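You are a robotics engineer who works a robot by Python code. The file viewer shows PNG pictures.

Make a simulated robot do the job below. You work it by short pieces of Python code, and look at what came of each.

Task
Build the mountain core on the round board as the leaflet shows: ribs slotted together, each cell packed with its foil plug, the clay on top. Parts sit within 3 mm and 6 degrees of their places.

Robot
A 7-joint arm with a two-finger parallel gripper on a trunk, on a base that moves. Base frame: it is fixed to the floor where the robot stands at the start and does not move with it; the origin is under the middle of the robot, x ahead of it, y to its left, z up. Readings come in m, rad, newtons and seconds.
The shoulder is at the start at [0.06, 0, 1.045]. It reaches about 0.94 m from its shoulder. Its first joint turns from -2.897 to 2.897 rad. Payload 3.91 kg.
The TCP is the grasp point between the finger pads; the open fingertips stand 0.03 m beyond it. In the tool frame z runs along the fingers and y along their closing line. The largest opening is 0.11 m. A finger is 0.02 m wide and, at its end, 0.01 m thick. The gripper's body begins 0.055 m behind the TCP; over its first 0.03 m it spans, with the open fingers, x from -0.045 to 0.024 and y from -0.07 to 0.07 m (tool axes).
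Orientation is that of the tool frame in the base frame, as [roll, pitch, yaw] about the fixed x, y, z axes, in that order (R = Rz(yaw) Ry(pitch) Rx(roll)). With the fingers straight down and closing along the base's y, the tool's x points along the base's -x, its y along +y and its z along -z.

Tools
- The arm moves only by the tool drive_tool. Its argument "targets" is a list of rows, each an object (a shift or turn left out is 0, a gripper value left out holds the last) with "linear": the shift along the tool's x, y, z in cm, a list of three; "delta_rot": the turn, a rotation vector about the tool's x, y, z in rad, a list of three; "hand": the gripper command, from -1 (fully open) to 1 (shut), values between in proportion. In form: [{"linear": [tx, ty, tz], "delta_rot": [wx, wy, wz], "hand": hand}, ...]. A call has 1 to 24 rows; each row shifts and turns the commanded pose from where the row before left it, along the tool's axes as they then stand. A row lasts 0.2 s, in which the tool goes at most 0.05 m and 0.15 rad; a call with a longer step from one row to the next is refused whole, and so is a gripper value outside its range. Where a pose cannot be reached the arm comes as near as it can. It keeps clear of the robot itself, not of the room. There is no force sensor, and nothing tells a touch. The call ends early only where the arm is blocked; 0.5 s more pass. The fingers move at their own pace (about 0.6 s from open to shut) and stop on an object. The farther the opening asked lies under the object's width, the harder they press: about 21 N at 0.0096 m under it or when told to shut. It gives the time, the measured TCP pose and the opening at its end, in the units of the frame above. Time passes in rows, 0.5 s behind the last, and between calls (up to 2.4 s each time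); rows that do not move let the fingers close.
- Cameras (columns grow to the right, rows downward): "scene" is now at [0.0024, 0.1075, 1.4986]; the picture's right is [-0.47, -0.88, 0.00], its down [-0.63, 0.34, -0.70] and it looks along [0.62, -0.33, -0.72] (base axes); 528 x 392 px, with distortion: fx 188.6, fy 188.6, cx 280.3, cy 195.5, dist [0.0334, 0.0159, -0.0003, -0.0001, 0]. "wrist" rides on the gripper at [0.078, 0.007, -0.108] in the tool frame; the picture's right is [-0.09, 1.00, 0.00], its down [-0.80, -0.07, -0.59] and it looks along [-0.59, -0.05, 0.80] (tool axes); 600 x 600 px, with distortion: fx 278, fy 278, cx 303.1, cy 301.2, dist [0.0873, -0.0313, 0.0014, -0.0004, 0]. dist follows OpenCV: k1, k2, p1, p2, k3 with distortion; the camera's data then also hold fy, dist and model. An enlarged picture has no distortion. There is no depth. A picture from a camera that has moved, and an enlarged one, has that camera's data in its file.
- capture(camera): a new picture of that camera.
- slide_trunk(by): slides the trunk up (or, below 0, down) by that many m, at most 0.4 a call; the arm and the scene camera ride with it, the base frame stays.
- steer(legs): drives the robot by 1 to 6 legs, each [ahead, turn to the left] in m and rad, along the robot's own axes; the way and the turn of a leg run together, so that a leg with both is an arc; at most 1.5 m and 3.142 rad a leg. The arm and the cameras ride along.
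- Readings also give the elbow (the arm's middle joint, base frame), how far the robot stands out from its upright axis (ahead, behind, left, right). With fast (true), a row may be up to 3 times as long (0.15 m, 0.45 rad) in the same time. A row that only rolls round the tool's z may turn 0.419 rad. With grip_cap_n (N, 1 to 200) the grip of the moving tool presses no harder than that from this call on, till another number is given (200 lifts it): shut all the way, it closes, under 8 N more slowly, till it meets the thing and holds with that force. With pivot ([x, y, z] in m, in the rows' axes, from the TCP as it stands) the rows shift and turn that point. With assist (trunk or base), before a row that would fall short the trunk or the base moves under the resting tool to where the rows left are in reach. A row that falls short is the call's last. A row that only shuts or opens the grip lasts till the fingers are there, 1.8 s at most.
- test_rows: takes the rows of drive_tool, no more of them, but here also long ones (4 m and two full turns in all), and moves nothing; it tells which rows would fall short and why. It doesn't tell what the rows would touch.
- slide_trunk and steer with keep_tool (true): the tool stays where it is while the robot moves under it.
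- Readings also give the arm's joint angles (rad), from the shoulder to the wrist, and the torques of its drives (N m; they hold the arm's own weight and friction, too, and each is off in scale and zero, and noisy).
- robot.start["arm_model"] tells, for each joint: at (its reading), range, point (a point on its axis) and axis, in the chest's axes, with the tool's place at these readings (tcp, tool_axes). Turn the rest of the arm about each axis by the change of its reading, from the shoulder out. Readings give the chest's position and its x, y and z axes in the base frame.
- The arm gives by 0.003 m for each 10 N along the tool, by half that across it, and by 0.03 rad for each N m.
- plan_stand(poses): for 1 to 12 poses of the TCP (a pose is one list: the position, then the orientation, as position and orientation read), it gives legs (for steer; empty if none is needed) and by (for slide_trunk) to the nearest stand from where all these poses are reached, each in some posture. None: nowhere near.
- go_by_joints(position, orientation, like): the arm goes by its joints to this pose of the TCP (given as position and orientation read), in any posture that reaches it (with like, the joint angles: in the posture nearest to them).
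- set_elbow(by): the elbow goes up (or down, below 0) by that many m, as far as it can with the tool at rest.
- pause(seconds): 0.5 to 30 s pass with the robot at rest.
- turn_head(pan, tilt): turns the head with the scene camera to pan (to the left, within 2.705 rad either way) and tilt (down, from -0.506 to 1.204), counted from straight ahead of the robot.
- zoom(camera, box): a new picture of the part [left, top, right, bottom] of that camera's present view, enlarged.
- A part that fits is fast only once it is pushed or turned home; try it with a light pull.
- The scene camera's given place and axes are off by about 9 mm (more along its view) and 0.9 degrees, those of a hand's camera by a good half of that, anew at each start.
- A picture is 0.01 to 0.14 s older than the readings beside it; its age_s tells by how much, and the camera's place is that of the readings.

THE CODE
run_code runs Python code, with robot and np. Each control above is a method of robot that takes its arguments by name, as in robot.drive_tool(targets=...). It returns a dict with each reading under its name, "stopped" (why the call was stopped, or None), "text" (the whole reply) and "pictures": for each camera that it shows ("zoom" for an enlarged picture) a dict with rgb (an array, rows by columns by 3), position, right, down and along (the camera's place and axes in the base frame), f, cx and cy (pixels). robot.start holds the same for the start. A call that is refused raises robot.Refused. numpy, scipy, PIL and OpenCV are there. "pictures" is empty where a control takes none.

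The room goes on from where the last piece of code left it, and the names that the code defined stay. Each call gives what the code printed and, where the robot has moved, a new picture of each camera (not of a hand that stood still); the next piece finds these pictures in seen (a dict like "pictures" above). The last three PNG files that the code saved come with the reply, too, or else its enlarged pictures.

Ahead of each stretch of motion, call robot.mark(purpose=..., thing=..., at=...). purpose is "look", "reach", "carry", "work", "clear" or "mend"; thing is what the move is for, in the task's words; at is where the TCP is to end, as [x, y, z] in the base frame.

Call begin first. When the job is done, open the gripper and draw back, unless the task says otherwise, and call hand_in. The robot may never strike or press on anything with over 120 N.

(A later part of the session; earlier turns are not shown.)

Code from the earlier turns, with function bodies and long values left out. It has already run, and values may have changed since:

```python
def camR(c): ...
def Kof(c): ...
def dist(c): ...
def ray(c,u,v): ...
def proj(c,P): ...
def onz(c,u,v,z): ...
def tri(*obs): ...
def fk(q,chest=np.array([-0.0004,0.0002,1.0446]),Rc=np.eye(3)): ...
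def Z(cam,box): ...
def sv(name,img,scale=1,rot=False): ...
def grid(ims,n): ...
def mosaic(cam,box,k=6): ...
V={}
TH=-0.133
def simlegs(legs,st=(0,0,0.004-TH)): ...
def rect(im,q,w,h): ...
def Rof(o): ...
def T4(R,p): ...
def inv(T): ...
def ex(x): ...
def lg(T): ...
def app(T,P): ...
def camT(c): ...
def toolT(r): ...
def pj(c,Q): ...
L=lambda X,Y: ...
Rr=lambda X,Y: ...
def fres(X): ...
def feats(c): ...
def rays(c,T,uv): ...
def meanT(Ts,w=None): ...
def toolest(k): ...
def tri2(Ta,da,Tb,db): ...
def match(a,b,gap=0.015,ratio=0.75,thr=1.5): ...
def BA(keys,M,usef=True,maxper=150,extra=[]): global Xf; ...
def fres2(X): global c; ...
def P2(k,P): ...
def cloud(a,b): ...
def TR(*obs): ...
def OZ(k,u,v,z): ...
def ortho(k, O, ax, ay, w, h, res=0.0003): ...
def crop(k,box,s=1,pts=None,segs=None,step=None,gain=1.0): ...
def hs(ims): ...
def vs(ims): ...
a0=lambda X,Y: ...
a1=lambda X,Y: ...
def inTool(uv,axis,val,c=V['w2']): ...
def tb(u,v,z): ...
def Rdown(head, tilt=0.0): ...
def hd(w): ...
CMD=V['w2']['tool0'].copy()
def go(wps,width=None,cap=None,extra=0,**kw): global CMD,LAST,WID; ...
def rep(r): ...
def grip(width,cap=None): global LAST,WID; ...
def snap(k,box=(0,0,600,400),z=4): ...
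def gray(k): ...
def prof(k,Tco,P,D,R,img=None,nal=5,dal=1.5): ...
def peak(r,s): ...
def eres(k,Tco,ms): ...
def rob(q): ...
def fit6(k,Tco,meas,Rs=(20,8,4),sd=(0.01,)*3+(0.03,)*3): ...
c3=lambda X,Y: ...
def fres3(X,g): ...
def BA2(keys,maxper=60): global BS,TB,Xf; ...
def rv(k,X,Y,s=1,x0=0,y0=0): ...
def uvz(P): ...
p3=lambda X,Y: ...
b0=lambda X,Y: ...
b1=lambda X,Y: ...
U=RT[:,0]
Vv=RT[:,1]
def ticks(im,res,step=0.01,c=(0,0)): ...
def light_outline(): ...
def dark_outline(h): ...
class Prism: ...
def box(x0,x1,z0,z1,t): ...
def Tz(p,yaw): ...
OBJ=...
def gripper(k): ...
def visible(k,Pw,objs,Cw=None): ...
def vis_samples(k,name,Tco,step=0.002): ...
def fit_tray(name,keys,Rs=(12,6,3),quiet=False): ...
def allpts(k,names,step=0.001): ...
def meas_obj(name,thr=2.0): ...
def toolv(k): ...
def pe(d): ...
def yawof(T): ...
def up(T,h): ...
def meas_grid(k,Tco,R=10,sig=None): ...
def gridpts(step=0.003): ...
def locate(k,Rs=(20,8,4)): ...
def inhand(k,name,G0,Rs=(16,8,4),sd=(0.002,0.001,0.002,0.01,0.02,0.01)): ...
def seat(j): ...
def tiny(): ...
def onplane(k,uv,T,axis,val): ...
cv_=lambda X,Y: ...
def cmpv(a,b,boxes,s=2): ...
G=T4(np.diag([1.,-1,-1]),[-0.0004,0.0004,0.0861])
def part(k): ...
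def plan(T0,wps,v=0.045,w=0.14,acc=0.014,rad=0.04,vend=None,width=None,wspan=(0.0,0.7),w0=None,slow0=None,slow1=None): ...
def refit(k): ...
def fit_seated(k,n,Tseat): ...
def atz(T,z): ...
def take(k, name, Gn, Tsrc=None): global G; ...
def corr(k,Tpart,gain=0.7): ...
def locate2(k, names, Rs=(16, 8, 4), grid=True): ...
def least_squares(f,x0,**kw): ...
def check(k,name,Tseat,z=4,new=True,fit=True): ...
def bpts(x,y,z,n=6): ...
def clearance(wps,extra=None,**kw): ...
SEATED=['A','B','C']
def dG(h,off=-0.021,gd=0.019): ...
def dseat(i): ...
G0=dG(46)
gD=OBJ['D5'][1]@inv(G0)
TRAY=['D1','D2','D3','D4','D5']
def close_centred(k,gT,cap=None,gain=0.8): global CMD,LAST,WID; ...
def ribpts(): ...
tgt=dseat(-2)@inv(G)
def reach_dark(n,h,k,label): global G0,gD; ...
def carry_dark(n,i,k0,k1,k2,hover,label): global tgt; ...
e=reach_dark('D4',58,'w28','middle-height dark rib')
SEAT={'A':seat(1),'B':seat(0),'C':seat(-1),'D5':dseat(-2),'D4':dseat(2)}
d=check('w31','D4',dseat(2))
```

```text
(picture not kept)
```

```python
def home_dark(n,i,k0,k1,k2,label,dz,dyaw=0.):
    robot.mark(purpose='work',thing=label,at=list(tgt[:3,3]))
    go([up(CMD,-dz)@ex(np.array([0,0,0,0,0,dyaw]))],v=0.006,acc=0.005,extra=1)
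    d=check(k1,n,dseat(i),fit=False)
    assert abs(d[2])<0.0012
    robot.mark(purpose='clear',thing=label,at=list(atz(CMD,0.96)[:3,3]))
    grip(0.018)
    SEAT[n]=dseat(i)
    snap(k2,z=4);OBJ[n][1]=dseat(i);locate2(k2,SEATED);fit_seated(k2,n,dseat(i));SEATED.append(n)
    sv('a.png',crop(k2,[300,300,2000,1500],0.5,pts=allpts(k2,SEATED,0.004)),rot=True)
home_dark('D4',2,'w31','w32','w33','middle-height dark rib',0.0262,-0.003)
```

```text
t 76.7 uvz [ 0.7219 -0.442   0.8845] err(tool) mm [ 1.2 -0.8 -1.3] mrad [-4.2  0.6  5.9] w 0.004 elbow [ 0.471 -0.27   1.27 ] chest z 1.1345
  q [0.353, 1.11, -0.236, 1.133, 0.265, 0.932, -0.555] tq [-0.22, -22.7, -1.91, -3.97, -0.17, 0.54, 0.02]
w32 (1554, 2312, 3)
w32 [(44, 0.7), (378, 0.7), (451, 0.6), (26, 2.6), (34, 4.1)] vs reading mm [0.94 0.78 0.1 ] mrad [ 0.5  1.6 -0.4] | vs cmd mm [ 2.43  0.05 -1.4 ] mrad [-2.6  2.2  4.9]
part vs seat mm [-0.8   0.03  0.18] mrad [ 1.   0.6 -4. ]
t 77.3 uvz [ 0.7197 -0.4413  0.8834] err(tool) mm [ 3.4 -0.3 -0.2] mrad [-4.2  2.6  5.9] w 0.0177 elbow [ 0.471 -0.27   1.27 ] chest z 1.1344
  q [0.353, 1.11, -0.236, 1.138, 0.265, 0.927, -0.557] tq [-0.78, -25.36, -1.61, -5.88, 0.02, 0.13, 0.03]
w33 (1554, 2312, 3)
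w33 [(31, 0.9), (345, 0.7), (448, 0.6), (20, 1.7), (33, 4.1)] vs reading mm [0.29 0.65 0.35] mrad [0.5 0.1 0. ] | vs cmd mm [3.7  0.05 0.05] mrad [-3.   2.3  5.4]
D4 seated dx,dy mm [-0.5   0.05] roll,yaw mrad [ 2.4 -0.9] 172 0.56
at 77 s; pictures: scene, wrist, a.png
```

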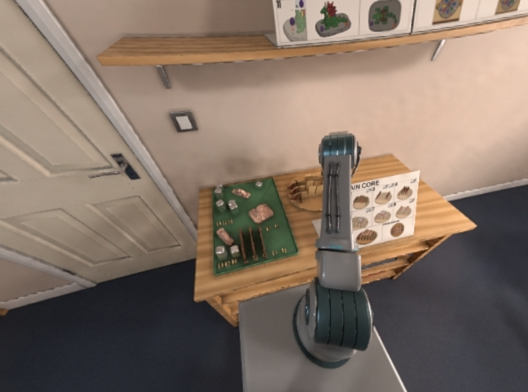

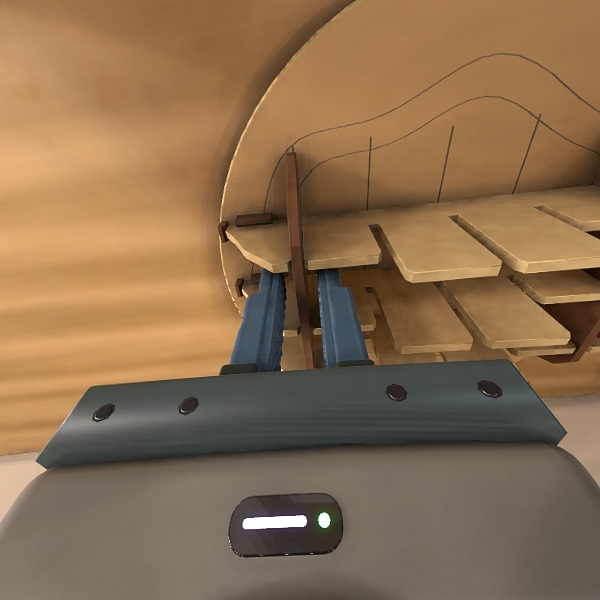

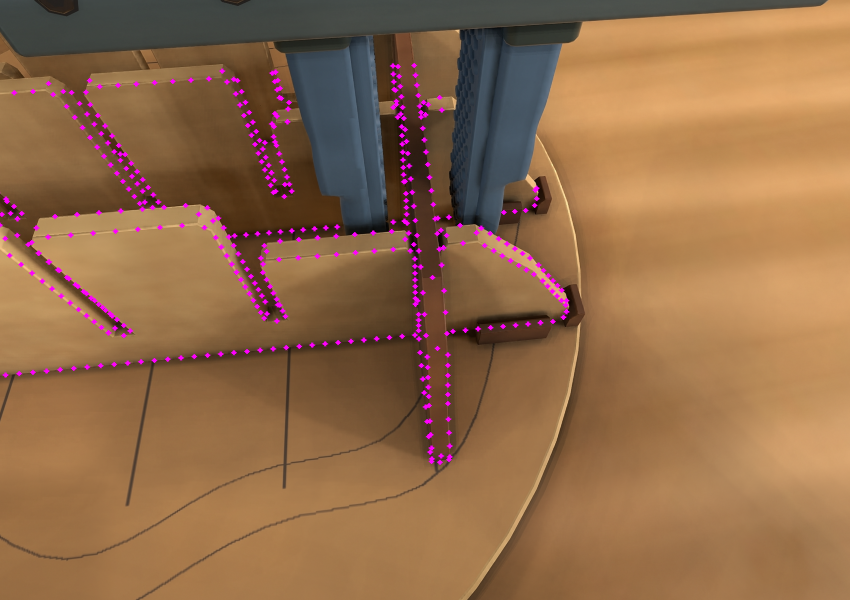

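```python
e=reach_dark('D3',76,'w34','first tall dark rib')
assert abs(e[1])<0.004 and abs(e[0])<0.004
d=carry_dark('D3',1,'w34','w35','w36',0.082,'first tall dark rib')
for n in SEATED: fit_seated('w36',n,SEAT[n])
d=check('w36','D3',dseat(1),new=False,fit=False)
```

```text
rows 20 leaflet clearance 0.049 shelf 0.18
t 81.8 uvz [ 0.4901 -0.0241  0.8925] err(tool) mm [ 1.1  0.6 -2. ] mrad [-0.6 -1.   1.9] w 0.0177 elbow [ 0.369 -0.036  1.428] chest z 1.1348
  q [-0.445, 0.593, -0.143, 2.316, 0.326, 0.25, -0.005] tq [0.11, -15.34, 0.05, -1.4, 0.04, 0.15, -0.05]
w34 (1554, 2312, 3)
w34 [(280, 0.6), (229, 0.4), (269, 0.5)] vs reading mm [ 0.54 -1.27 -0.41] mrad [ 1.2 -0.9 -1. ] | vs cmd mm [ 1.88 -1.21 -3.23] mrad [ 1.4 -2.4  0.2]
tool vs grasp mm [ 1.88 -1.21 -2.23] mrad [ 1.4 -2.4  0.2]
t 82.4 uvz [ 0.4893 -0.0243  0.8937] err(tool) mm [ 1.9 -0.6 -3.2] mrad [-0.6 -1.   1.9] w 0.0038 elbow [ 0.369 -0.038  1.426] chest z 1.1348
  q [-0.447, 0.597, -0.141, 2.314, 0.328, 0.248, -0.003] tq [0.05, -15.08, -0.21, -1.68, 0.0, 0.06, -0.03]
w35 (1554, 2312, 3)
w35 [(281, 0.5), (285, 0.6)] vs reading mm [-0.18 -0.34  0.77] mrad [ 1.1 -1.1 -1.7] | vs cmd mm [ 1.79 -1.   -2.46] mrad [ 1.5 -1.8 -0.1]
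G origin [-22.62   0.3   88.5 ] pitch 1.8
rows 18 leaflet clearance 0.058 shelf 0.131
t 86.7 uvz [ 0.7229 -0.3995  0.9878] err(tool) mm [ 1.4 -0.4 -2.1] mrad [-0.6  2.8 -3. ] w 0.0038 elbow [ 0.45  -0.227  1.342] chest z 1.1347
  q [0.243, 0.913, -0.311, 1.229, 0.284, 1.045, -0.525] tq [-0.33, -23.54, -1.82, -5.85, 0.03, 0.01, -0.07]
w36 (1554, 2312, 3)
w36 [(390, 0.7), (509, 0.4), (539, 0.5), (250, 1.3), (213, 0.5), (36, 3.0)] vs reading mm [ 0.33  0.86 -0.78] mrad [-0.4 -0.2  0.8] | vs cmd mm [ 1.73  0.28 -3.27] mrad [-1.2  2.9 -2. ]
part vs seat mm [-1.99  0.43 85.21] mrad [1.2 2.9 2. ]
   image fit vs G (148, 0.71) mm [0.35 0.67 0.17] mrad [ 9.5 -2.1  5.8]
A seated dx,dy mm [ 0.08 -0.02] roll,yaw mrad [ 2.4 -0.1] 395 0.45
B seated dx,dy mm [-0.11 -0.08] roll,yaw mrad [ 0.7 -0.1] 508 0.4
C seated dx,dy mm [-0.29 -0.12] roll,yaw mrad [ 0.2 -0.5] 543 0.43
D5 seated dx,dy mm [-0.36  1.31] roll,yaw mrad [30.  -3.3] 252 0.28
D4 seated dx,dy mm [-0.58 -0.02] roll,yaw mrad [ 1.5 -3.9] 212 0.35
w36 [(398, 0.4), (510, 0.4), (542, 0.4), (251, 0.3), (212, 0.4), (37, 2.9)] vs reading mm [ 0.33  0.9  -0.8 ] mrad [-0.  -0.2  0.8] | vs cmd mm [ 1.73  0.32 -3.29] mrad [-0.8  2.9 -2. ]
part vs seat mm [-1.99  0.43 85.23] mrad [0.8 2.9 2. ]
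at 87 s; pictures: scene, wrist, a.png
```

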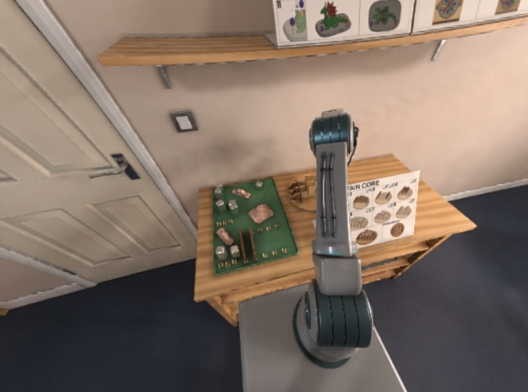

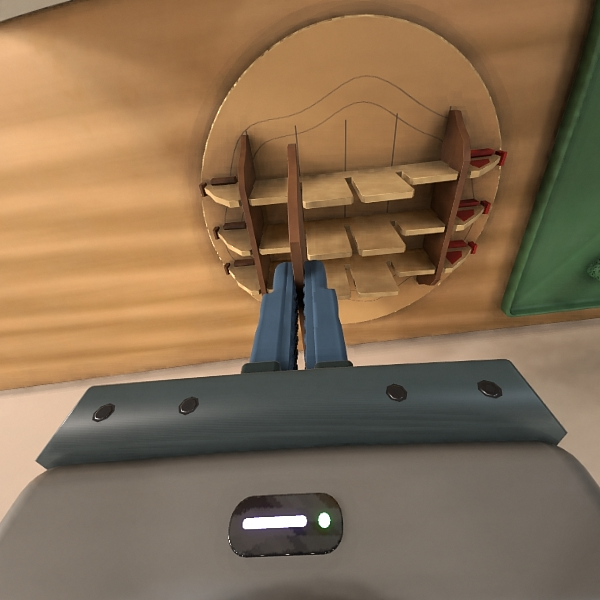

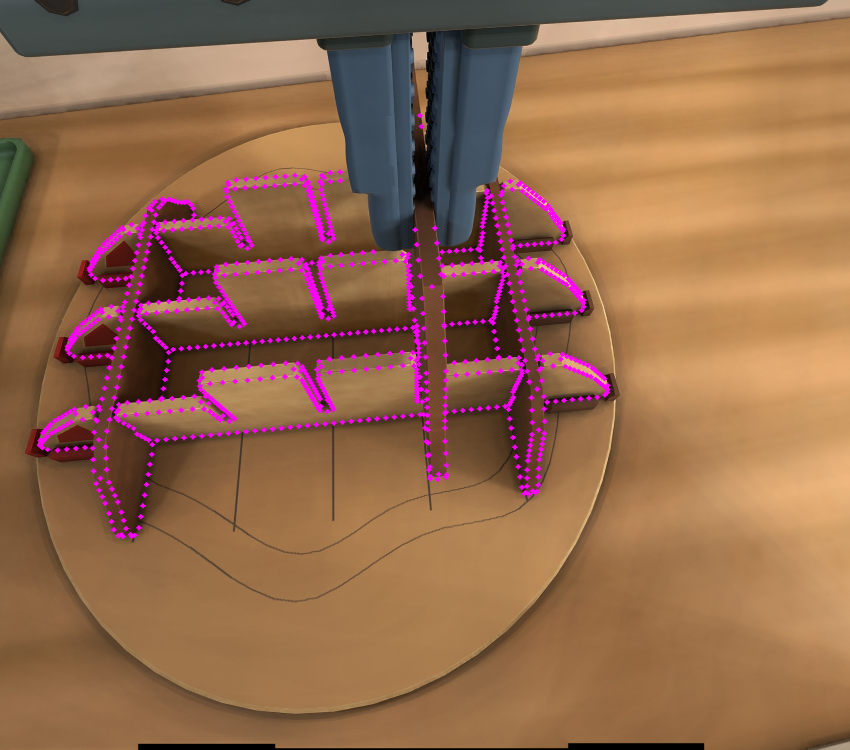

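```python
def mesh_dark(n,i,k0,k1):
    go([corr(k0,up(dseat(i),0.068),0.6),corr(k0,up(dseat(i),0.025),0.6)],v=0.009,acc=0.006,rad=0.005,extra=1)
    return check(k1,n,dseat(i))
d=mesh_dark('D3',1,'w36','w37');tiny()
if abs(d[0])<0.0015 and abs(d[1])<0.0012 and abs(d[2]-0.025)<0.003:
    home_dark('D3',1,'w37','w38','w39','first tall dark rib',d[2]+0.001,-0.002)
```

```text
t 88.5 uvz [ 0.7249 -0.3999  0.9304] err(tool) mm [ 0.4 -0.4 -1.7] mrad [-1.1  4.6 -4.3] w 0.0038 elbow [ 0.469 -0.231  1.311] chest z 1.1355
  q [0.241, 1.007, -0.314, 1.232, 0.328, 0.953, -0.548] tq [-0.47, -24.78, -1.8, -5.64, -0.01, -0.04, 0.05]
w37 (1554, 2312, 3)
w37 [(318, 0.8), (450, 0.5), (518, 0.7), (238, 0.3), (185, 0.5), (25, 3.8)] vs reading mm [0.3  0.55 0.34] mrad [-0.3  2.   2.2] | vs cmd mm [ 1.02  0.29 -1.4 ] mrad [-1.6  6.5 -2.2]
part vs seat mm [-0.4   0.22 26.3 ] mrad [1.1 4.8 0.9]
   image fit vs G (137, 0.66) mm [ 0.63 -0.   -0.28] mrad [ 3.8 -3.   1.2]
t 90.0 uvz [ 0.7244 -0.4004  0.9029] err(tool) mm [ 0.9 -0.9 -1.5] mrad [-1.1  2.6 -0.3] w 0.0038 elbow [ 0.477 -0.237  1.295] chest z 1.1355
  q [0.248, 1.049, -0.302, 1.227, 0.333, 0.915, -0.552] tq [-0.06, -23.53, -2.14, -4.79, -0.03, -0.41, -0.09]
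w38 (1554, 2312, 3)
w38 [(224, 1.3), (373, 1.0), (503, 1.2), (226, 0.8), (183, 0.5), (23, 3.9)] vs reading mm [ 0.22  0.84 -0.65] mrad [0.3 2.1 1.1] | vs cmd mm [ 1.19  0.22 -2.55] mrad [-0.9  4.6  0.3]
part vs seat mm [-0.42  0.08  0.19] mrad [0.5 2.9 0.5]
t 90.6 uvz [ 0.7242 -0.4001  0.9025] err(tool) mm [ 1.1 -0.7 -1.1] mrad [-1.1  2.6 -0.3] w 0.0182 elbow [ 0.477 -0.237  1.295] chest z 1.1355
  q [0.248, 1.049, -0.302, 1.229, 0.333, 0.913, -0.552] tq [-0.26, -24.22, -2.1, -5.33, 0.03, 0.09, -0.04]
w39 (1554, 2312, 3)
w39 [(212, 1.3), (382, 1.1), (502, 1.1), (225, 0.8), (153, 0.6), (23, 3.9)] vs reading mm [-0.13  0.83 -0.24] mrad [-0.4  1.9  1.2] | vs cmd mm [ 1.14  0.04 -1.29] mrad [-1.3  4.7  0.9]
D3 seated dx,dy mm [0.36 0.03] roll,yaw mrad [0.8 2. ] 184 0.48
at 91 s; pictures: scene, wrist, a.png
```

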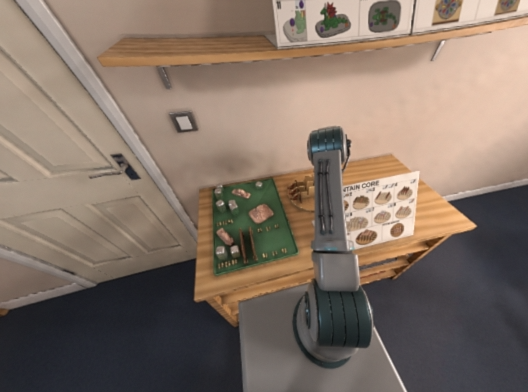

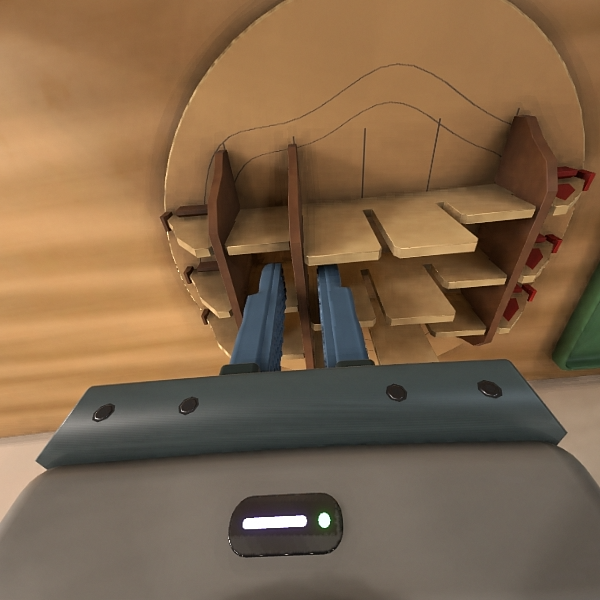

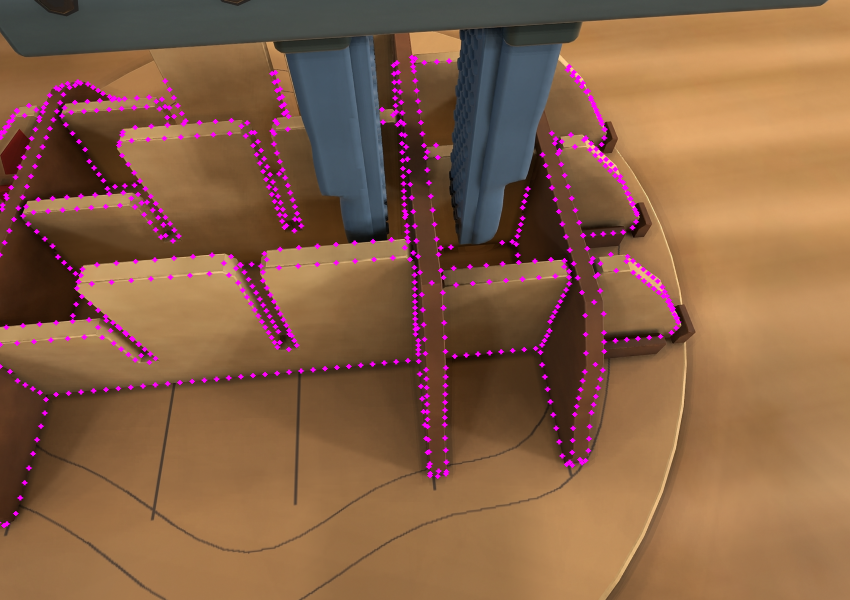

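```python
e=reach_dark('D2',76,'w40','second tall dark rib')
assert abs(e[1])<0.004 and abs(e[0])<0.004
d=carry_dark('D2',0,'w40','w41','w42',0.081,'second tall dark rib')
for n in SEATED: fit_seated('w42',n,SEAT[n])
d=check('w42','D2',dseat(0),new=False,fit=False)
sv('b.png',V['w40']['rgb'][:,1000:],0.7,rot=True)
```

```text
rows 19 leaflet clearance 0.049 shelf 0.18
t 94.8 uvz [0.4887 0.0185 0.8925] err(tool) mm [ 2.8  1.2 -2.1] mrad [3.6 6.  1.9] w 0.0182 elbow [ 0.358 -0.003  1.424] chest z 1.135
  q [-0.593, 0.618, -0.185, 2.262, 0.37, 0.297, 0.072] tq [0.46, -16.02, -0.2, -2.17, 0.04, 0.03, -0.03]
w40 (1554, 2312, 3)
w40 [(223, 0.4), (288, 0.5)] vs reading mm [-0.66 -0.08  0.67] mrad [ 1.  -0.1 -0.7] | vs cmd mm [ 1.98  1.07 -1.46] mrad [4.6 5.5 0.5]
tool vs grasp mm [ 1.98  1.07 -0.46] mrad [4.6 5.5 0.5]
t 95.5 uvz [0.4898 0.0176 0.8919] err(tool) mm [ 1.7  1.2 -1.5] mrad [3.6 6.  1.9] w 0.0041 elbow [ 0.359 -0.006  1.423] chest z 1.135
  q [-0.59, 0.618, -0.183, 2.264, 0.37, 0.295, 0.07] tq [-0.28, -15.84, -0.39, -1.84, 0.07, 0.03, -0.08]
w41 (1554, 2312, 3)
w41 [(277, 0.4)] vs reading mm [ 0.41 -0.23 -0.39] mrad [-0.2  0.1 -2.8] | vs cmd mm [ 2.54  0.6  -2.18] mrad [ 3.5  6.3 -1. ]
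G origin [-24.09   0.3   88.03] pitch -6.3
rows 18 leaflet clearance 0.06 shelf 0.132
t 99.5 uvz [ 0.7262 -0.3593  0.9849] err(tool) mm [ 0.6 -2.  -0.5] mrad [ 5.6  3.7 -1.1] w 0.0041 elbow [ 0.459 -0.191  1.344] chest z 1.1355
  q [0.129, 0.901, -0.386, 1.29, 0.344, 1.025, -0.503] tq [-0.13, -23.21, -2.18, -5.48, 0.07, -0.06, -0.03]
w42 (1554, 2312, 3)
w42 [(336, 0.8), (436, 0.6), (466, 0.9), (247, 0.9), (254, 0.4), (202, 0.6), (33, 3.4)] vs reading mm [ 0.41  1.18 -0.23] mrad [-0.5  0.9  0.7] | vs cmd mm [ 0.75 -0.55 -0.84] mrad [ 4.6  4.  -0.8]
part vs seat mm [-1.1  -0.94 81.75] mrad [-4.6  4.   0.8]
   image fit vs G (149, 0.48) mm [ 0.37 -0.14 -0.59] mrad [ 3.2 -1.7  0.1]
A seated dx,dy mm [-0.04 -0.11] roll,yaw mrad [3.5 1.2] 334 0.43
B seated dx,dy mm [-0.12 -0.16] roll,yaw mrad [2.3 1.1] 437 0.42
C seated dx,dy mm [-0.16 -0.1 ] roll,yaw mrad [-0.4 -3.5] 471 0.33
D5 seated dx,dy mm [0.  1.2] roll,yaw mrad [24.2 -0.7] 252 0.34
D4 seated dx,dy mm [-0.39 -0.09] roll,yaw mrad [-0.8 -3.6] 257 0.23
D3 seated dx,dy mm [-0.02 -0.03] roll,yaw mrad [ 1.  -0.8] 204 0.24
w42 [(337, 0.5), (432, 0.4), (471, 0.3), (252, 0.3), (257, 0.2), (205, 0.3), (31, 3.4)] vs reading mm [ 0.39  1.13 -0.16] mrad [-0.8  0.9  0.6] | vs cmd mm [ 0.73 -0.61 -0.76] mrad [ 4.3  4.  -0.9]
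part vs seat mm [-1.08 -0.96 81.67] mrad [-4.3  4.   0.9]
at 99 s; pictures: scene, wrist, a.png, b.png
```

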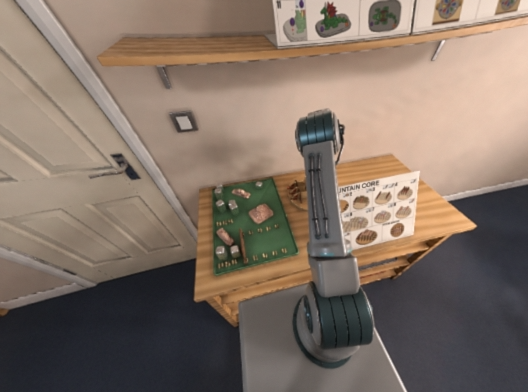

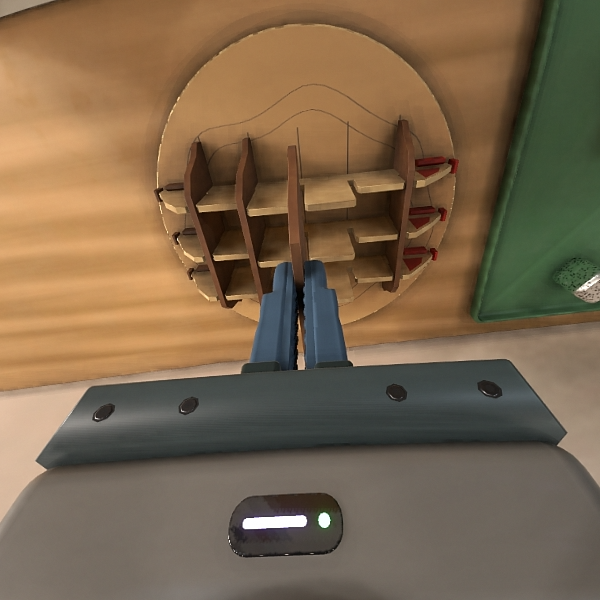

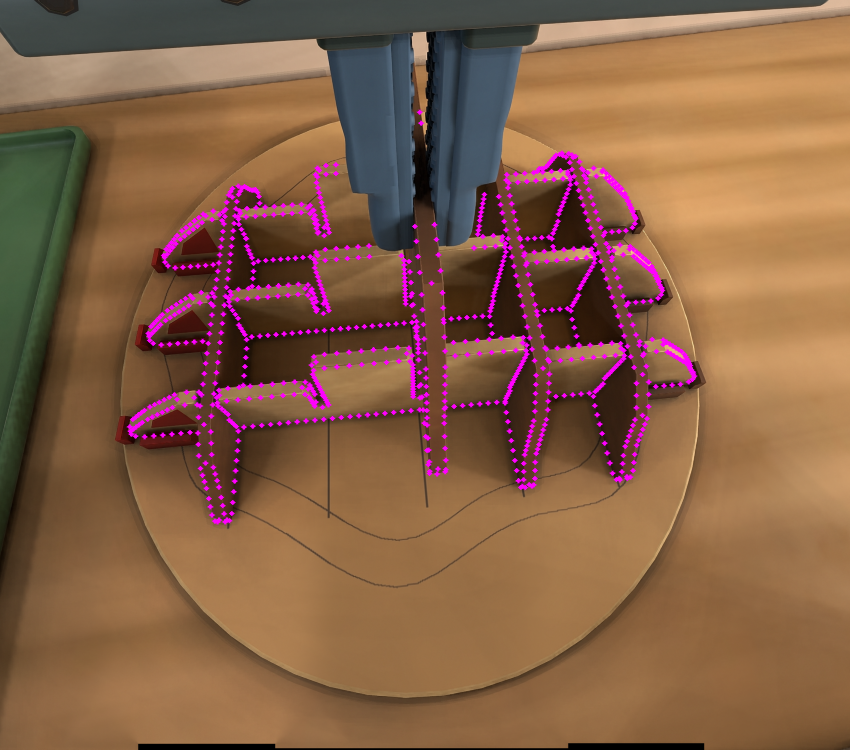

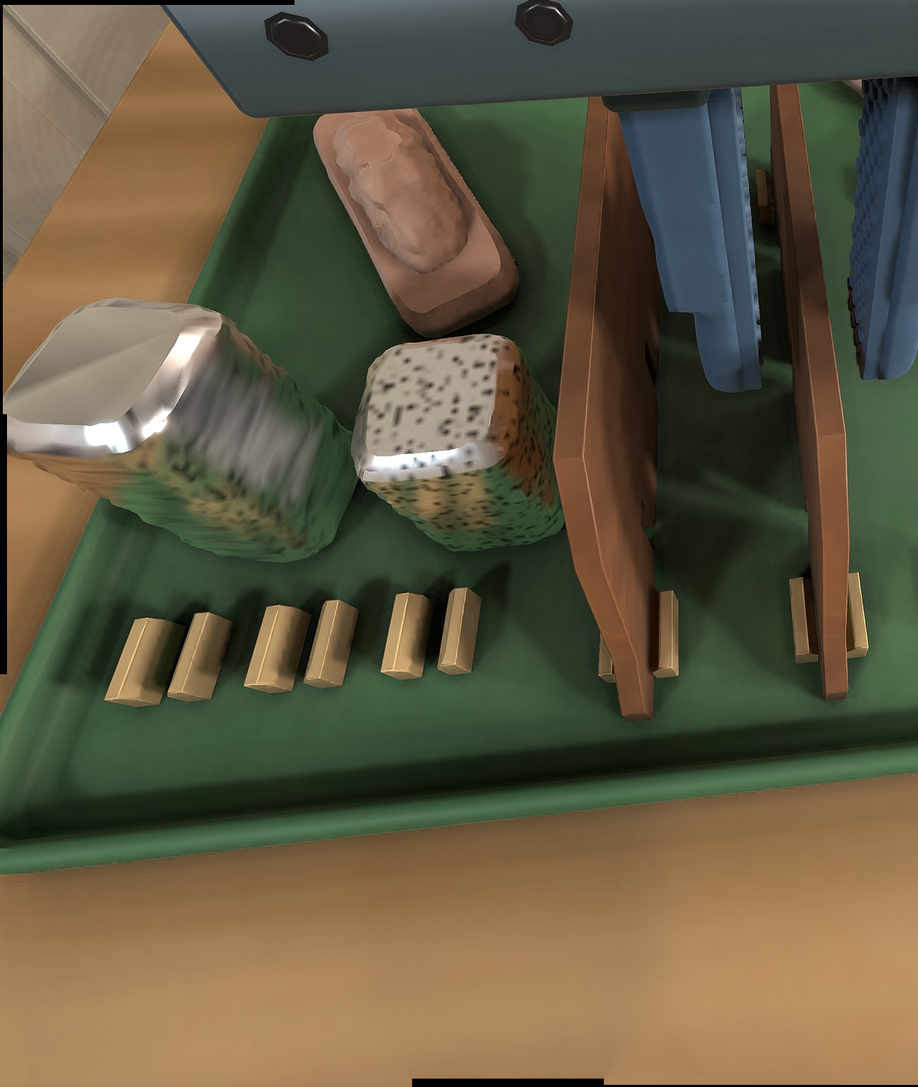

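```python
d=mesh_dark('D2',0,'w42','w43');tiny()
if abs(d[0])<0.0015 and abs(d[1])<0.0012 and abs(d[2]-0.025)<0.003:
    home_dark('D2',0,'w43','w44','w45','second tall dark rib',d[2]+0.001,0)
def oz(k,O,w,h,res): return ortho(k,tb(*O),-Vv,U,w,h,res)
sv('b.png',hs([ticks(oz(k,(0.49,0.12,0.8575),500,400,0.00025),0.00025) for k in ('s0','s1','w40')]))
```

```text
t 101.4 uvz [ 0.7252 -0.3571  0.9287] err(tool) mm [ 2.2 -0.3 -0.3] mrad [ 1.  -0.9 -2.6] w 0.0041 elbow [ 0.472 -0.2    1.323] chest z 1.1355
  q [0.147, 0.972, -0.351, 1.318, 0.368, 0.916, -0.522] tq [-0.3, -23.71, -2.17, -5.08, 0.14, -0.02, -0.04]
w43 (1554, 2312, 3)
w43 [(269, 0.5), (357, 0.6), (445, 0.4), (238, 0.7), (226, 0.6), (194, 0.5), (12, 3.6)] vs reading mm [ 0.69  0.56 -0.32] mrad [-1.4 -0.5  1.4] | vs cmd mm [ 2.69  0.17 -0.57] mrad [-0.6 -1.7 -1. ]
part vs seat mm [-1.88  0.83 25.67] mrad [ 3.2 -4.1  0.4]
   image fit vs G (128, 0.58) mm [ 0.42  0.05 -0.33] mrad [ 3.7 -3.   2.8]
at 101 s; pictures: scene, wrist, a.png, b.png
```

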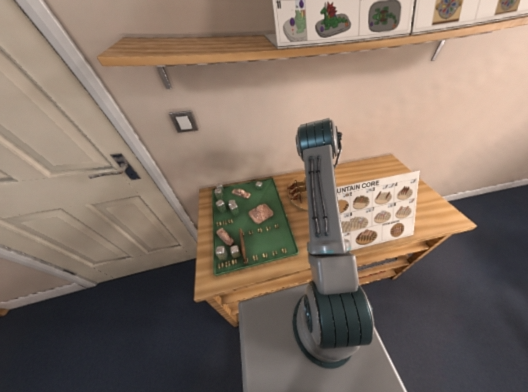

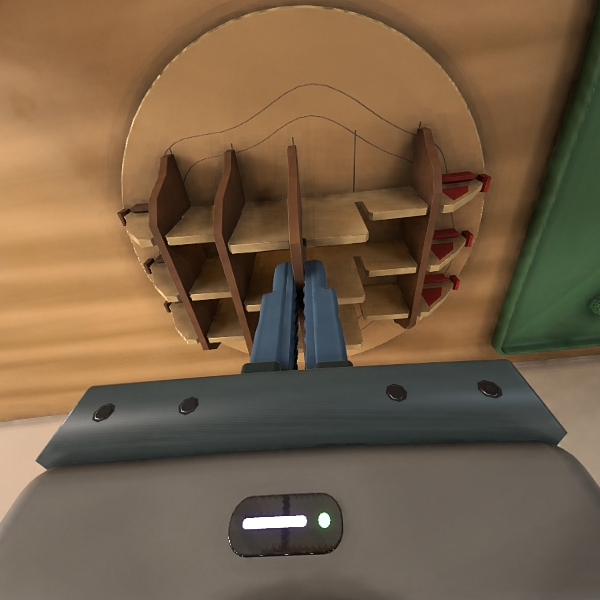

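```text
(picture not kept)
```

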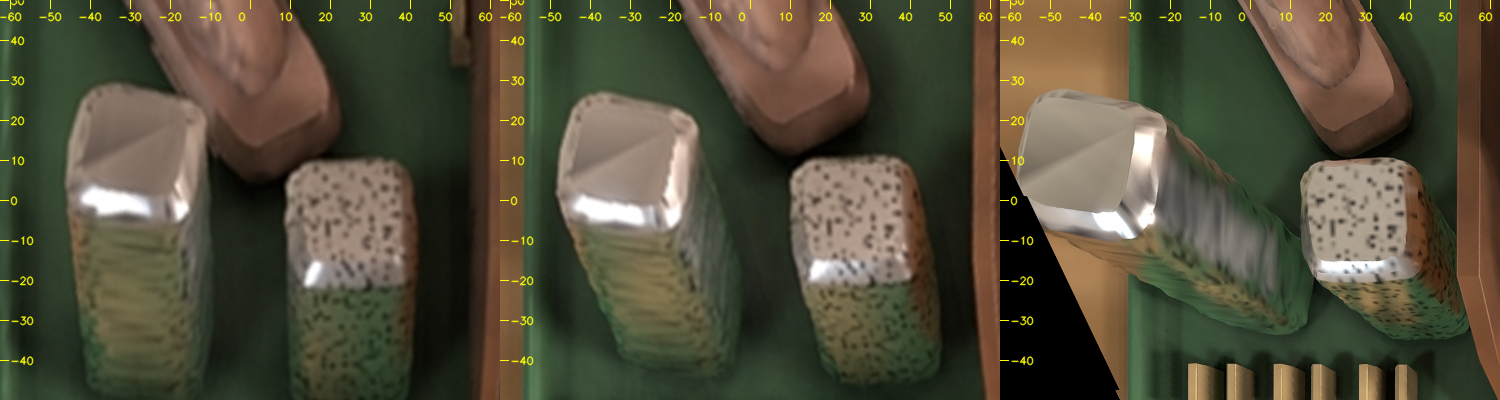

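```python
def home_dark(n,i,k0,k1,k2,label,d,wopen=0.018):
    robot.mark(purpose='work',thing=label,at=list(tgt[:3,3]))
    sh=np.where(abs(d[:2])>0.0006,-0.75*d[:2],0);C=CMD.copy();C[:3,3]+=dseat(i)[:3,:2]@sh
    go([up(C,-0.002),up(C,-d[2]-0.001)],v=0.006,acc=0.005,rad=0.001,slow0=(0.004,0.003),extra=1)
    d=check(k1,n,dseat(i),fit=False)
    assert abs(d[2])<0.0012
    robot.mark(purpose='clear',thing=label,at=list(atz(CMD,0.96)[:3,3]))
    grip(wopen)
    SEAT[n]=dseat(i)
    snap(k2,z=4);OBJ[n][1]=dseat(i);locate2(k2,SEATED);fit_seated(k2,n,dseat(i));SEATED.append(n)
    sv('a.png',crop(k2,[300,300,2000,1500],0.5,pts=allpts(k2,SEATED,0.004)),rot=True)
home_dark('D2',0,'w43','w44','w45','second tall dark rib',d,0.016)
```

```text
t 103.1 uvz [ 0.727  -0.3587  0.9037] err(tool) mm [ 1.7 -1.1 -2. ] mrad [-1.   0.1 -2.6] w 0.0041 elbow [ 0.477 -0.206  1.304] chest z 1.1355
  q [0.157, 1.019, -0.337, 1.304, 0.375, 0.883, -0.525] tq [-0.03, -22.95, -2.9, -4.59, -0.05, 0.03, -0.06]
w44 (1554, 2312, 3)
w44 [(195, 0.7), (297, 0.7), (439, 0.6), (231, 0.4), (196, 0.7), (184, 0.4), (11, 3.8)] vs reading mm [0.63 1.2  0.14] mrad [-0.4  2.2  1.6] | vs cmd mm [ 2.14  0.31 -1.62] mrad [-0.3  1.3 -0.8]
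part vs seat mm [-0.18  0.3  -0.02] mrad [ 2.8 -1.1  0.3]
t 103.7 uvz [ 0.7266 -0.3597  0.9014] err(tool) mm [ 1.9 -2.2  0.3] mrad [-1.   0.1 -2.6] w 0.0162 elbow [ 0.477 -0.205  1.304] chest z 1.1355
  q [0.157, 1.021, -0.337, 1.304, 0.375, 0.883, -0.524] tq [-0.13, -24.22, -2.46, -4.83, 0.06, -0.08, 0.0]
w45 (1554, 2312, 3)
w45 [(192, 0.7), (297, 0.7), (428, 0.6), (221, 0.4), (195, 0.6), (163, 0.4), (11, 3.8)] vs reading mm [ 0.38  1.74 -0.1 ] mrad [0.2 1.9 1.7] | vs cmd mm [ 2.21  0.07 -0.34] mrad [-0.1  1.2 -0.5]
D2 seated dx,dy mm [-0.24  0.16] roll,yaw mrad [3.2 0.7] 182 0.6
at 104 s; pictures: scene, wrist, a.png
```

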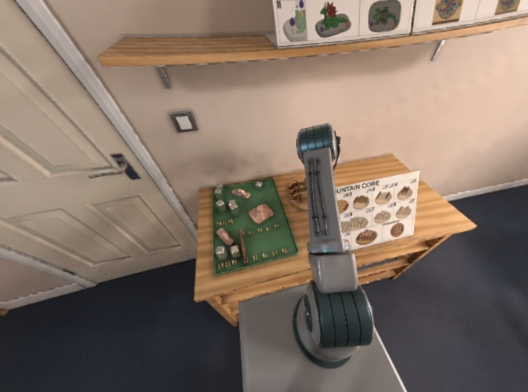

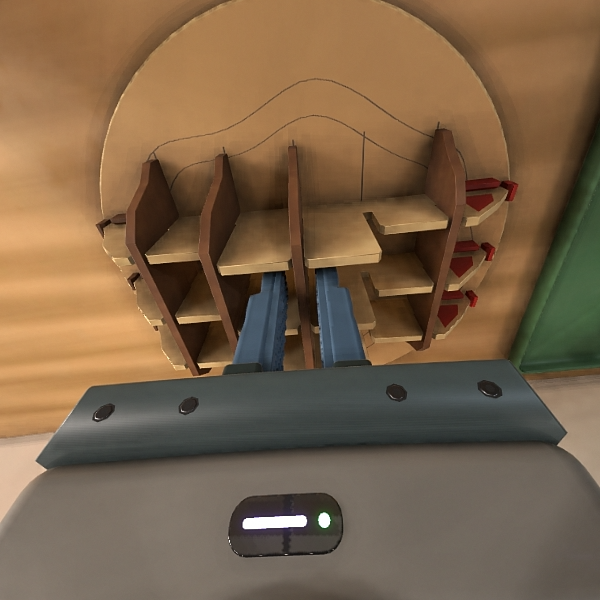

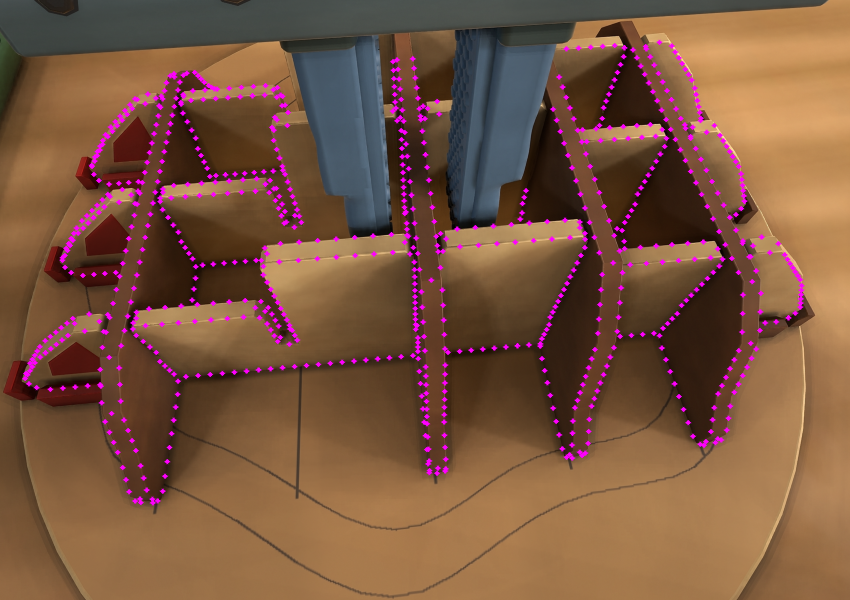

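```python
e=reach_dark('D1',76,'w46','third tall dark rib')
assert abs(e[1])<0.004 and abs(e[0])<0.004
d=carry_dark('D1',-1,'w46','w47','w48',0.081,'third tall dark rib')
for n in SEATED: fit_seated('w48',n,SEAT[n])
d=check('w48','D1',dseat(-1),new=False,fit=False)
```

```text
rows 19 leaflet clearance 0.054 shelf 0.18
t 107.9 uvz [0.491  0.0585 0.892 ] err(tool) mm [ 0.7 -0.7 -1.6] mrad [ 2.6 -1.   1.5] w 0.0162 elbow [0.349 0.029 1.417] chest z 1.1324
  q [-0.728, 0.646, -0.239, 2.204, 0.436, 0.335, 0.106] tq [0.26, -15.8, -1.07, -2.51, 0.01, 0.07, -0.1]
w46 (1554, 2312, 3)
w46 [(293, 0.4)] vs reading mm [ 0.45 -0.47 -0.26] mrad [ 0.6  0.4 -0.1] | vs cmd mm [ 0.93 -1.21 -1.88] mrad [ 3.7 -1.3  1. ]
tool vs grasp mm [ 0.93 -1.21 -0.88] mrad [ 3.7 -1.3  1. ]
t 108.6 uvz [0.4906 0.0595 0.8916] err(tool) mm [ 1.  -0.7 -1.2] mrad [ 2.6 -1.   1.5] w 0.0038 elbow [0.344 0.03  1.417] chest z 1.1324
  q [-0.731, 0.646, -0.239, 2.204, 0.436, 0.335, 0.11] tq [0.01, -16.0, -0.78, -1.77, 0.12, -0.07, -0.09]
w47 (1554, 2312, 3)
w47 [(152, 0.4)] vs reading mm [ 0.08 -0.42 -0.21] mrad [0.9 0.3 0.5] | vs cmd mm [ 1.1  -0.89 -1.63] mrad [ 3.5 -1.   1.9]
G origin [-22.01   0.3   87.65] pitch 1.0
rows 17 leaflet clearance 0.064 shelf 0.132
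t 112.4 uvz [ 0.7303 -0.3169  0.9866] err(tool) mm [ 1.3 -1.4 -2.8] mrad [ 1.6  7.  -2. ] w 0.0038 elbow [ 0.46  -0.168  1.352] chest z 1.1358
  q [0.04, 0.876, -0.414, 1.347, 0.374, 0.998, -0.464] tq [-0.83, -22.79, -2.66, -5.63, 0.02, 0.12, 0.03]
w48 (1554, 2312, 3)
w48 [(293, 0.5), (367, 0.5), (393, 0.5), (254, 0.9), (242, 0.4), (245, 0.3), (204, 0.4), (26, 3.1)] vs reading mm [0.02 1.14 0.05] mrad [-0.3  1.1  2. ] | vs cmd mm [ 1.45 -0.5  -2.32] mrad [1.7 7.8 0.3]
part vs seat mm [-2.14 -0.65 83.14] mrad [-1.7  7.8 -0.3]
   image fit vs G (146, 0.79) mm [-0.68  0.57  0.43] mrad [10.4  1.2  2.1]
A seated dx,dy mm [-0.06 -0.18] roll,yaw mrad [1.8 0.3] 293 0.47
B seated dx,dy mm [-0.1  -0.13] roll,yaw mrad [ 1.2 -0.1] 370 0.46
C seated dx,dy mm [-0.16 -0.22] roll,yaw mrad [-0.9 -2.3] 397 0.38
D5 seated dx,dy mm [0.2 1.2] roll,yaw mrad [26.  -2.2] 253 0.71
D4 seated dx,dy mm [-0.2  -0.23] roll,yaw mrad [-3.7 -4.2] 244 0.3
D3 seated dx,dy mm [-0.08 -0.15] roll,yaw mrad [-0.9 -1.5] 244 0.21
D2 seated dx,dy mm [-0.55  0.03] roll,yaw mrad [ 1.4 -1.3] 207 0.23
w48 [(293, 0.5), (370, 0.5), (395, 0.3), (252, 0.7), (246, 0.3), (244, 0.2), (207, 0.2), (26, 3.1)] vs reading mm [0.07 1.14 0.07] mrad [-0.3  0.8  1.9] | vs cmd mm [ 1.5  -0.51 -2.3 ] mrad [1.7 7.5 0.2]
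part vs seat mm [-2.16 -0.66 83.14] mrad [-1.7  7.5 -0.2]
at 112 s; pictures: scene, wrist, a.png
```

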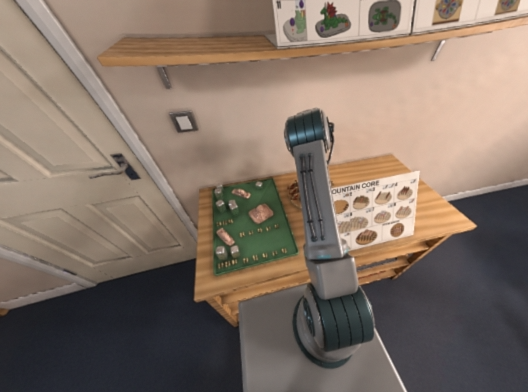

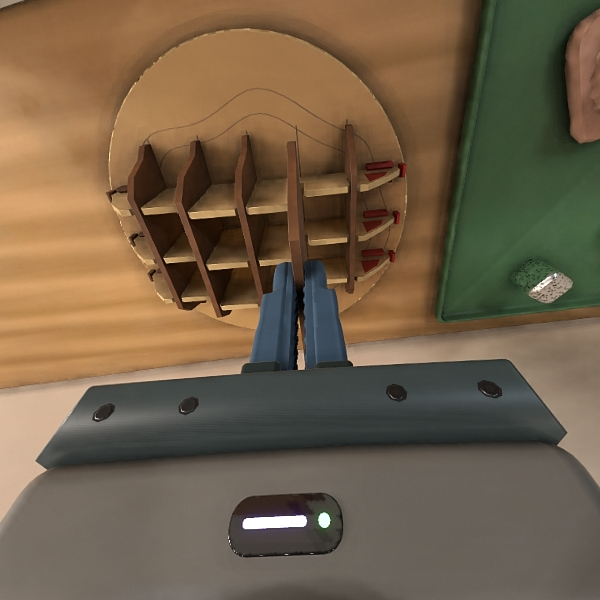

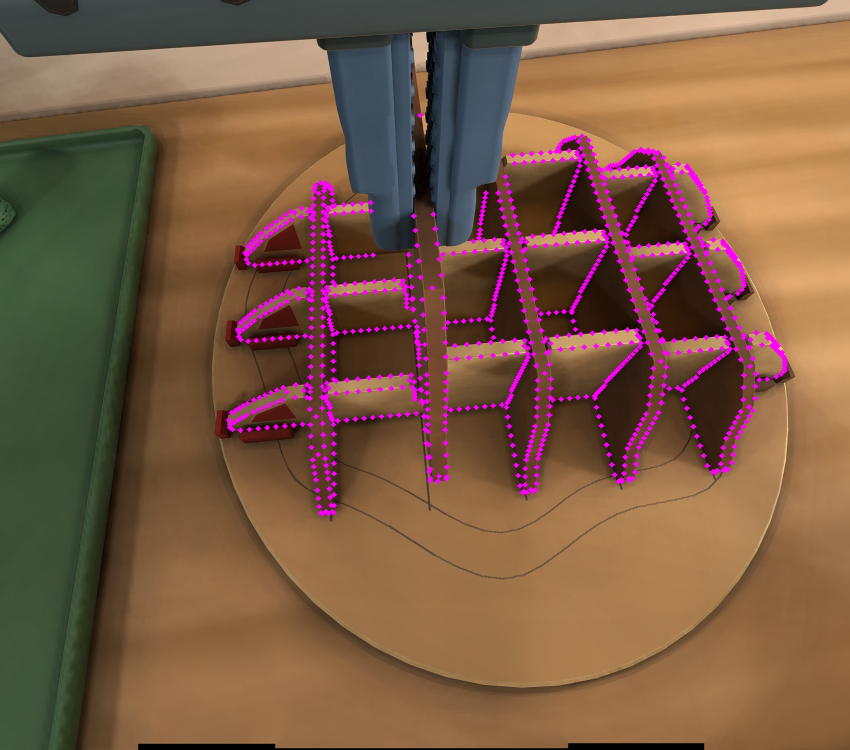

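```python
r=go([corr('w48',up(dseat(-1),0.068),0.85),corr('w48',up(dseat(-1),0.025),0.85)],v=0.009,acc=0.006,rad=0.005,extra=1)
d=check('w49','D1',dseat(-1));tiny()
if abs(d[0])<0.002 and abs(d[1])<0.0013 and abs(d[2]-0.025)<0.003:
    home_dark('D1',-1,'w49','w50','w51','third tall dark rib',d,0.018)
V['s3']=mosaic('scene',[205,170,305,280])
sv('b.png',V['s3']['rgb'],1.5)
```

```text
t 114.4 uvz [ 0.7332 -0.3157  0.9286] err(tool) mm [-0.3 -0.4 -0.7] mrad [ 4.   4.4 -2.8] w 0.0038 elbow [ 0.472 -0.168  1.322] chest z 1.1343
  q [0.044, 0.958, -0.401, 1.363, 0.419, 0.897, -0.49] tq [-0.01, -23.48, -2.43, -5.0, 0.07, -0.04, -0.06]
w49 (1554, 2312, 3)
w49 [(222, 0.6), (315, 0.5), (371, 0.5), (239, 1.1), (205, 0.5), (225, 0.4), (196, 0.5)] vs reading mm [1.   1.03 0.2 ] mrad [0.4 0.4 2.8] | vs cmd mm [ 1.28  0.37 -1.06] mrad [5.  4.1 1. ]
part vs seat mm [ 0.19  0.47 26.11] mrad [-3.6 -2.3 -0.8]
   image fit vs G (144, 0.4) mm [ 0.13 -0.15 -0.47] mrad [ 3.  -2.4  0.3]
t 116.1 uvz [ 0.7323 -0.3148  0.9022] err(tool) mm [ 0.7  0.4 -1.5] mrad [ 4.   6.4 -2.8] w 0.0038 elbow [ 0.48  -0.173  1.308] chest z 1.1343
  q [0.052, 1.002, -0.384, 1.36, 0.426, 0.859, -0.496] tq [-0.32, -21.62, -2.39, -4.31, 0.02, 0.2, 0.09]
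w50 (1554, 2312, 3)
w50 [(145, 0.9), (261, 0.7), (353, 0.5), (232, 1.0), (175, 0.5), (182, 0.7), (180, 0.6)] vs reading mm [ 0.44  0.4  -0.09] mrad [0.5 1.  3.7] | vs cmd mm [ 1.12  0.51 -1.8 ] mrad [4.4 6.8 1.4]
part vs seat mm [ 0.1   0.65 -0.32] mrad [-2.9  0.5 -1.2]
t 116.8 uvz [ 0.7316 -0.3149  0.9012] err(tool) mm [ 1.4  0.2 -0.5] mrad [-5.1  3.4  1.2] w 0.0181 elbow [ 0.481 -0.173  1.309] chest z 1.1342
  q [0.059, 1.002, -0.379, 1.36, 0.431, 0.86, -0.501] tq [-0.53, -23.71, -2.73, -4.53, 0.05, -0.03, -0.06]
w51 (1554, 2312, 3)
w51 [(133, 1.0), (263, 0.7), (347, 0.5), (176, 0.9), (172, 0.5), (179, 0.7), (161, 0.6)] vs reading mm [ 0.17  0.69 -0.07] mrad [0.3 2.3 1.2] | vs cmd mm [ 1.52  0.72 -0.99] mrad [-4.   5.1  1.6]
D1 seated dx,dy mm [-0.32  0.5 ] roll,yaw mrad [ 3.3 -1.5] 220 0.43
at 117 s; pictures: scene, wrist, a.png, b.png
```

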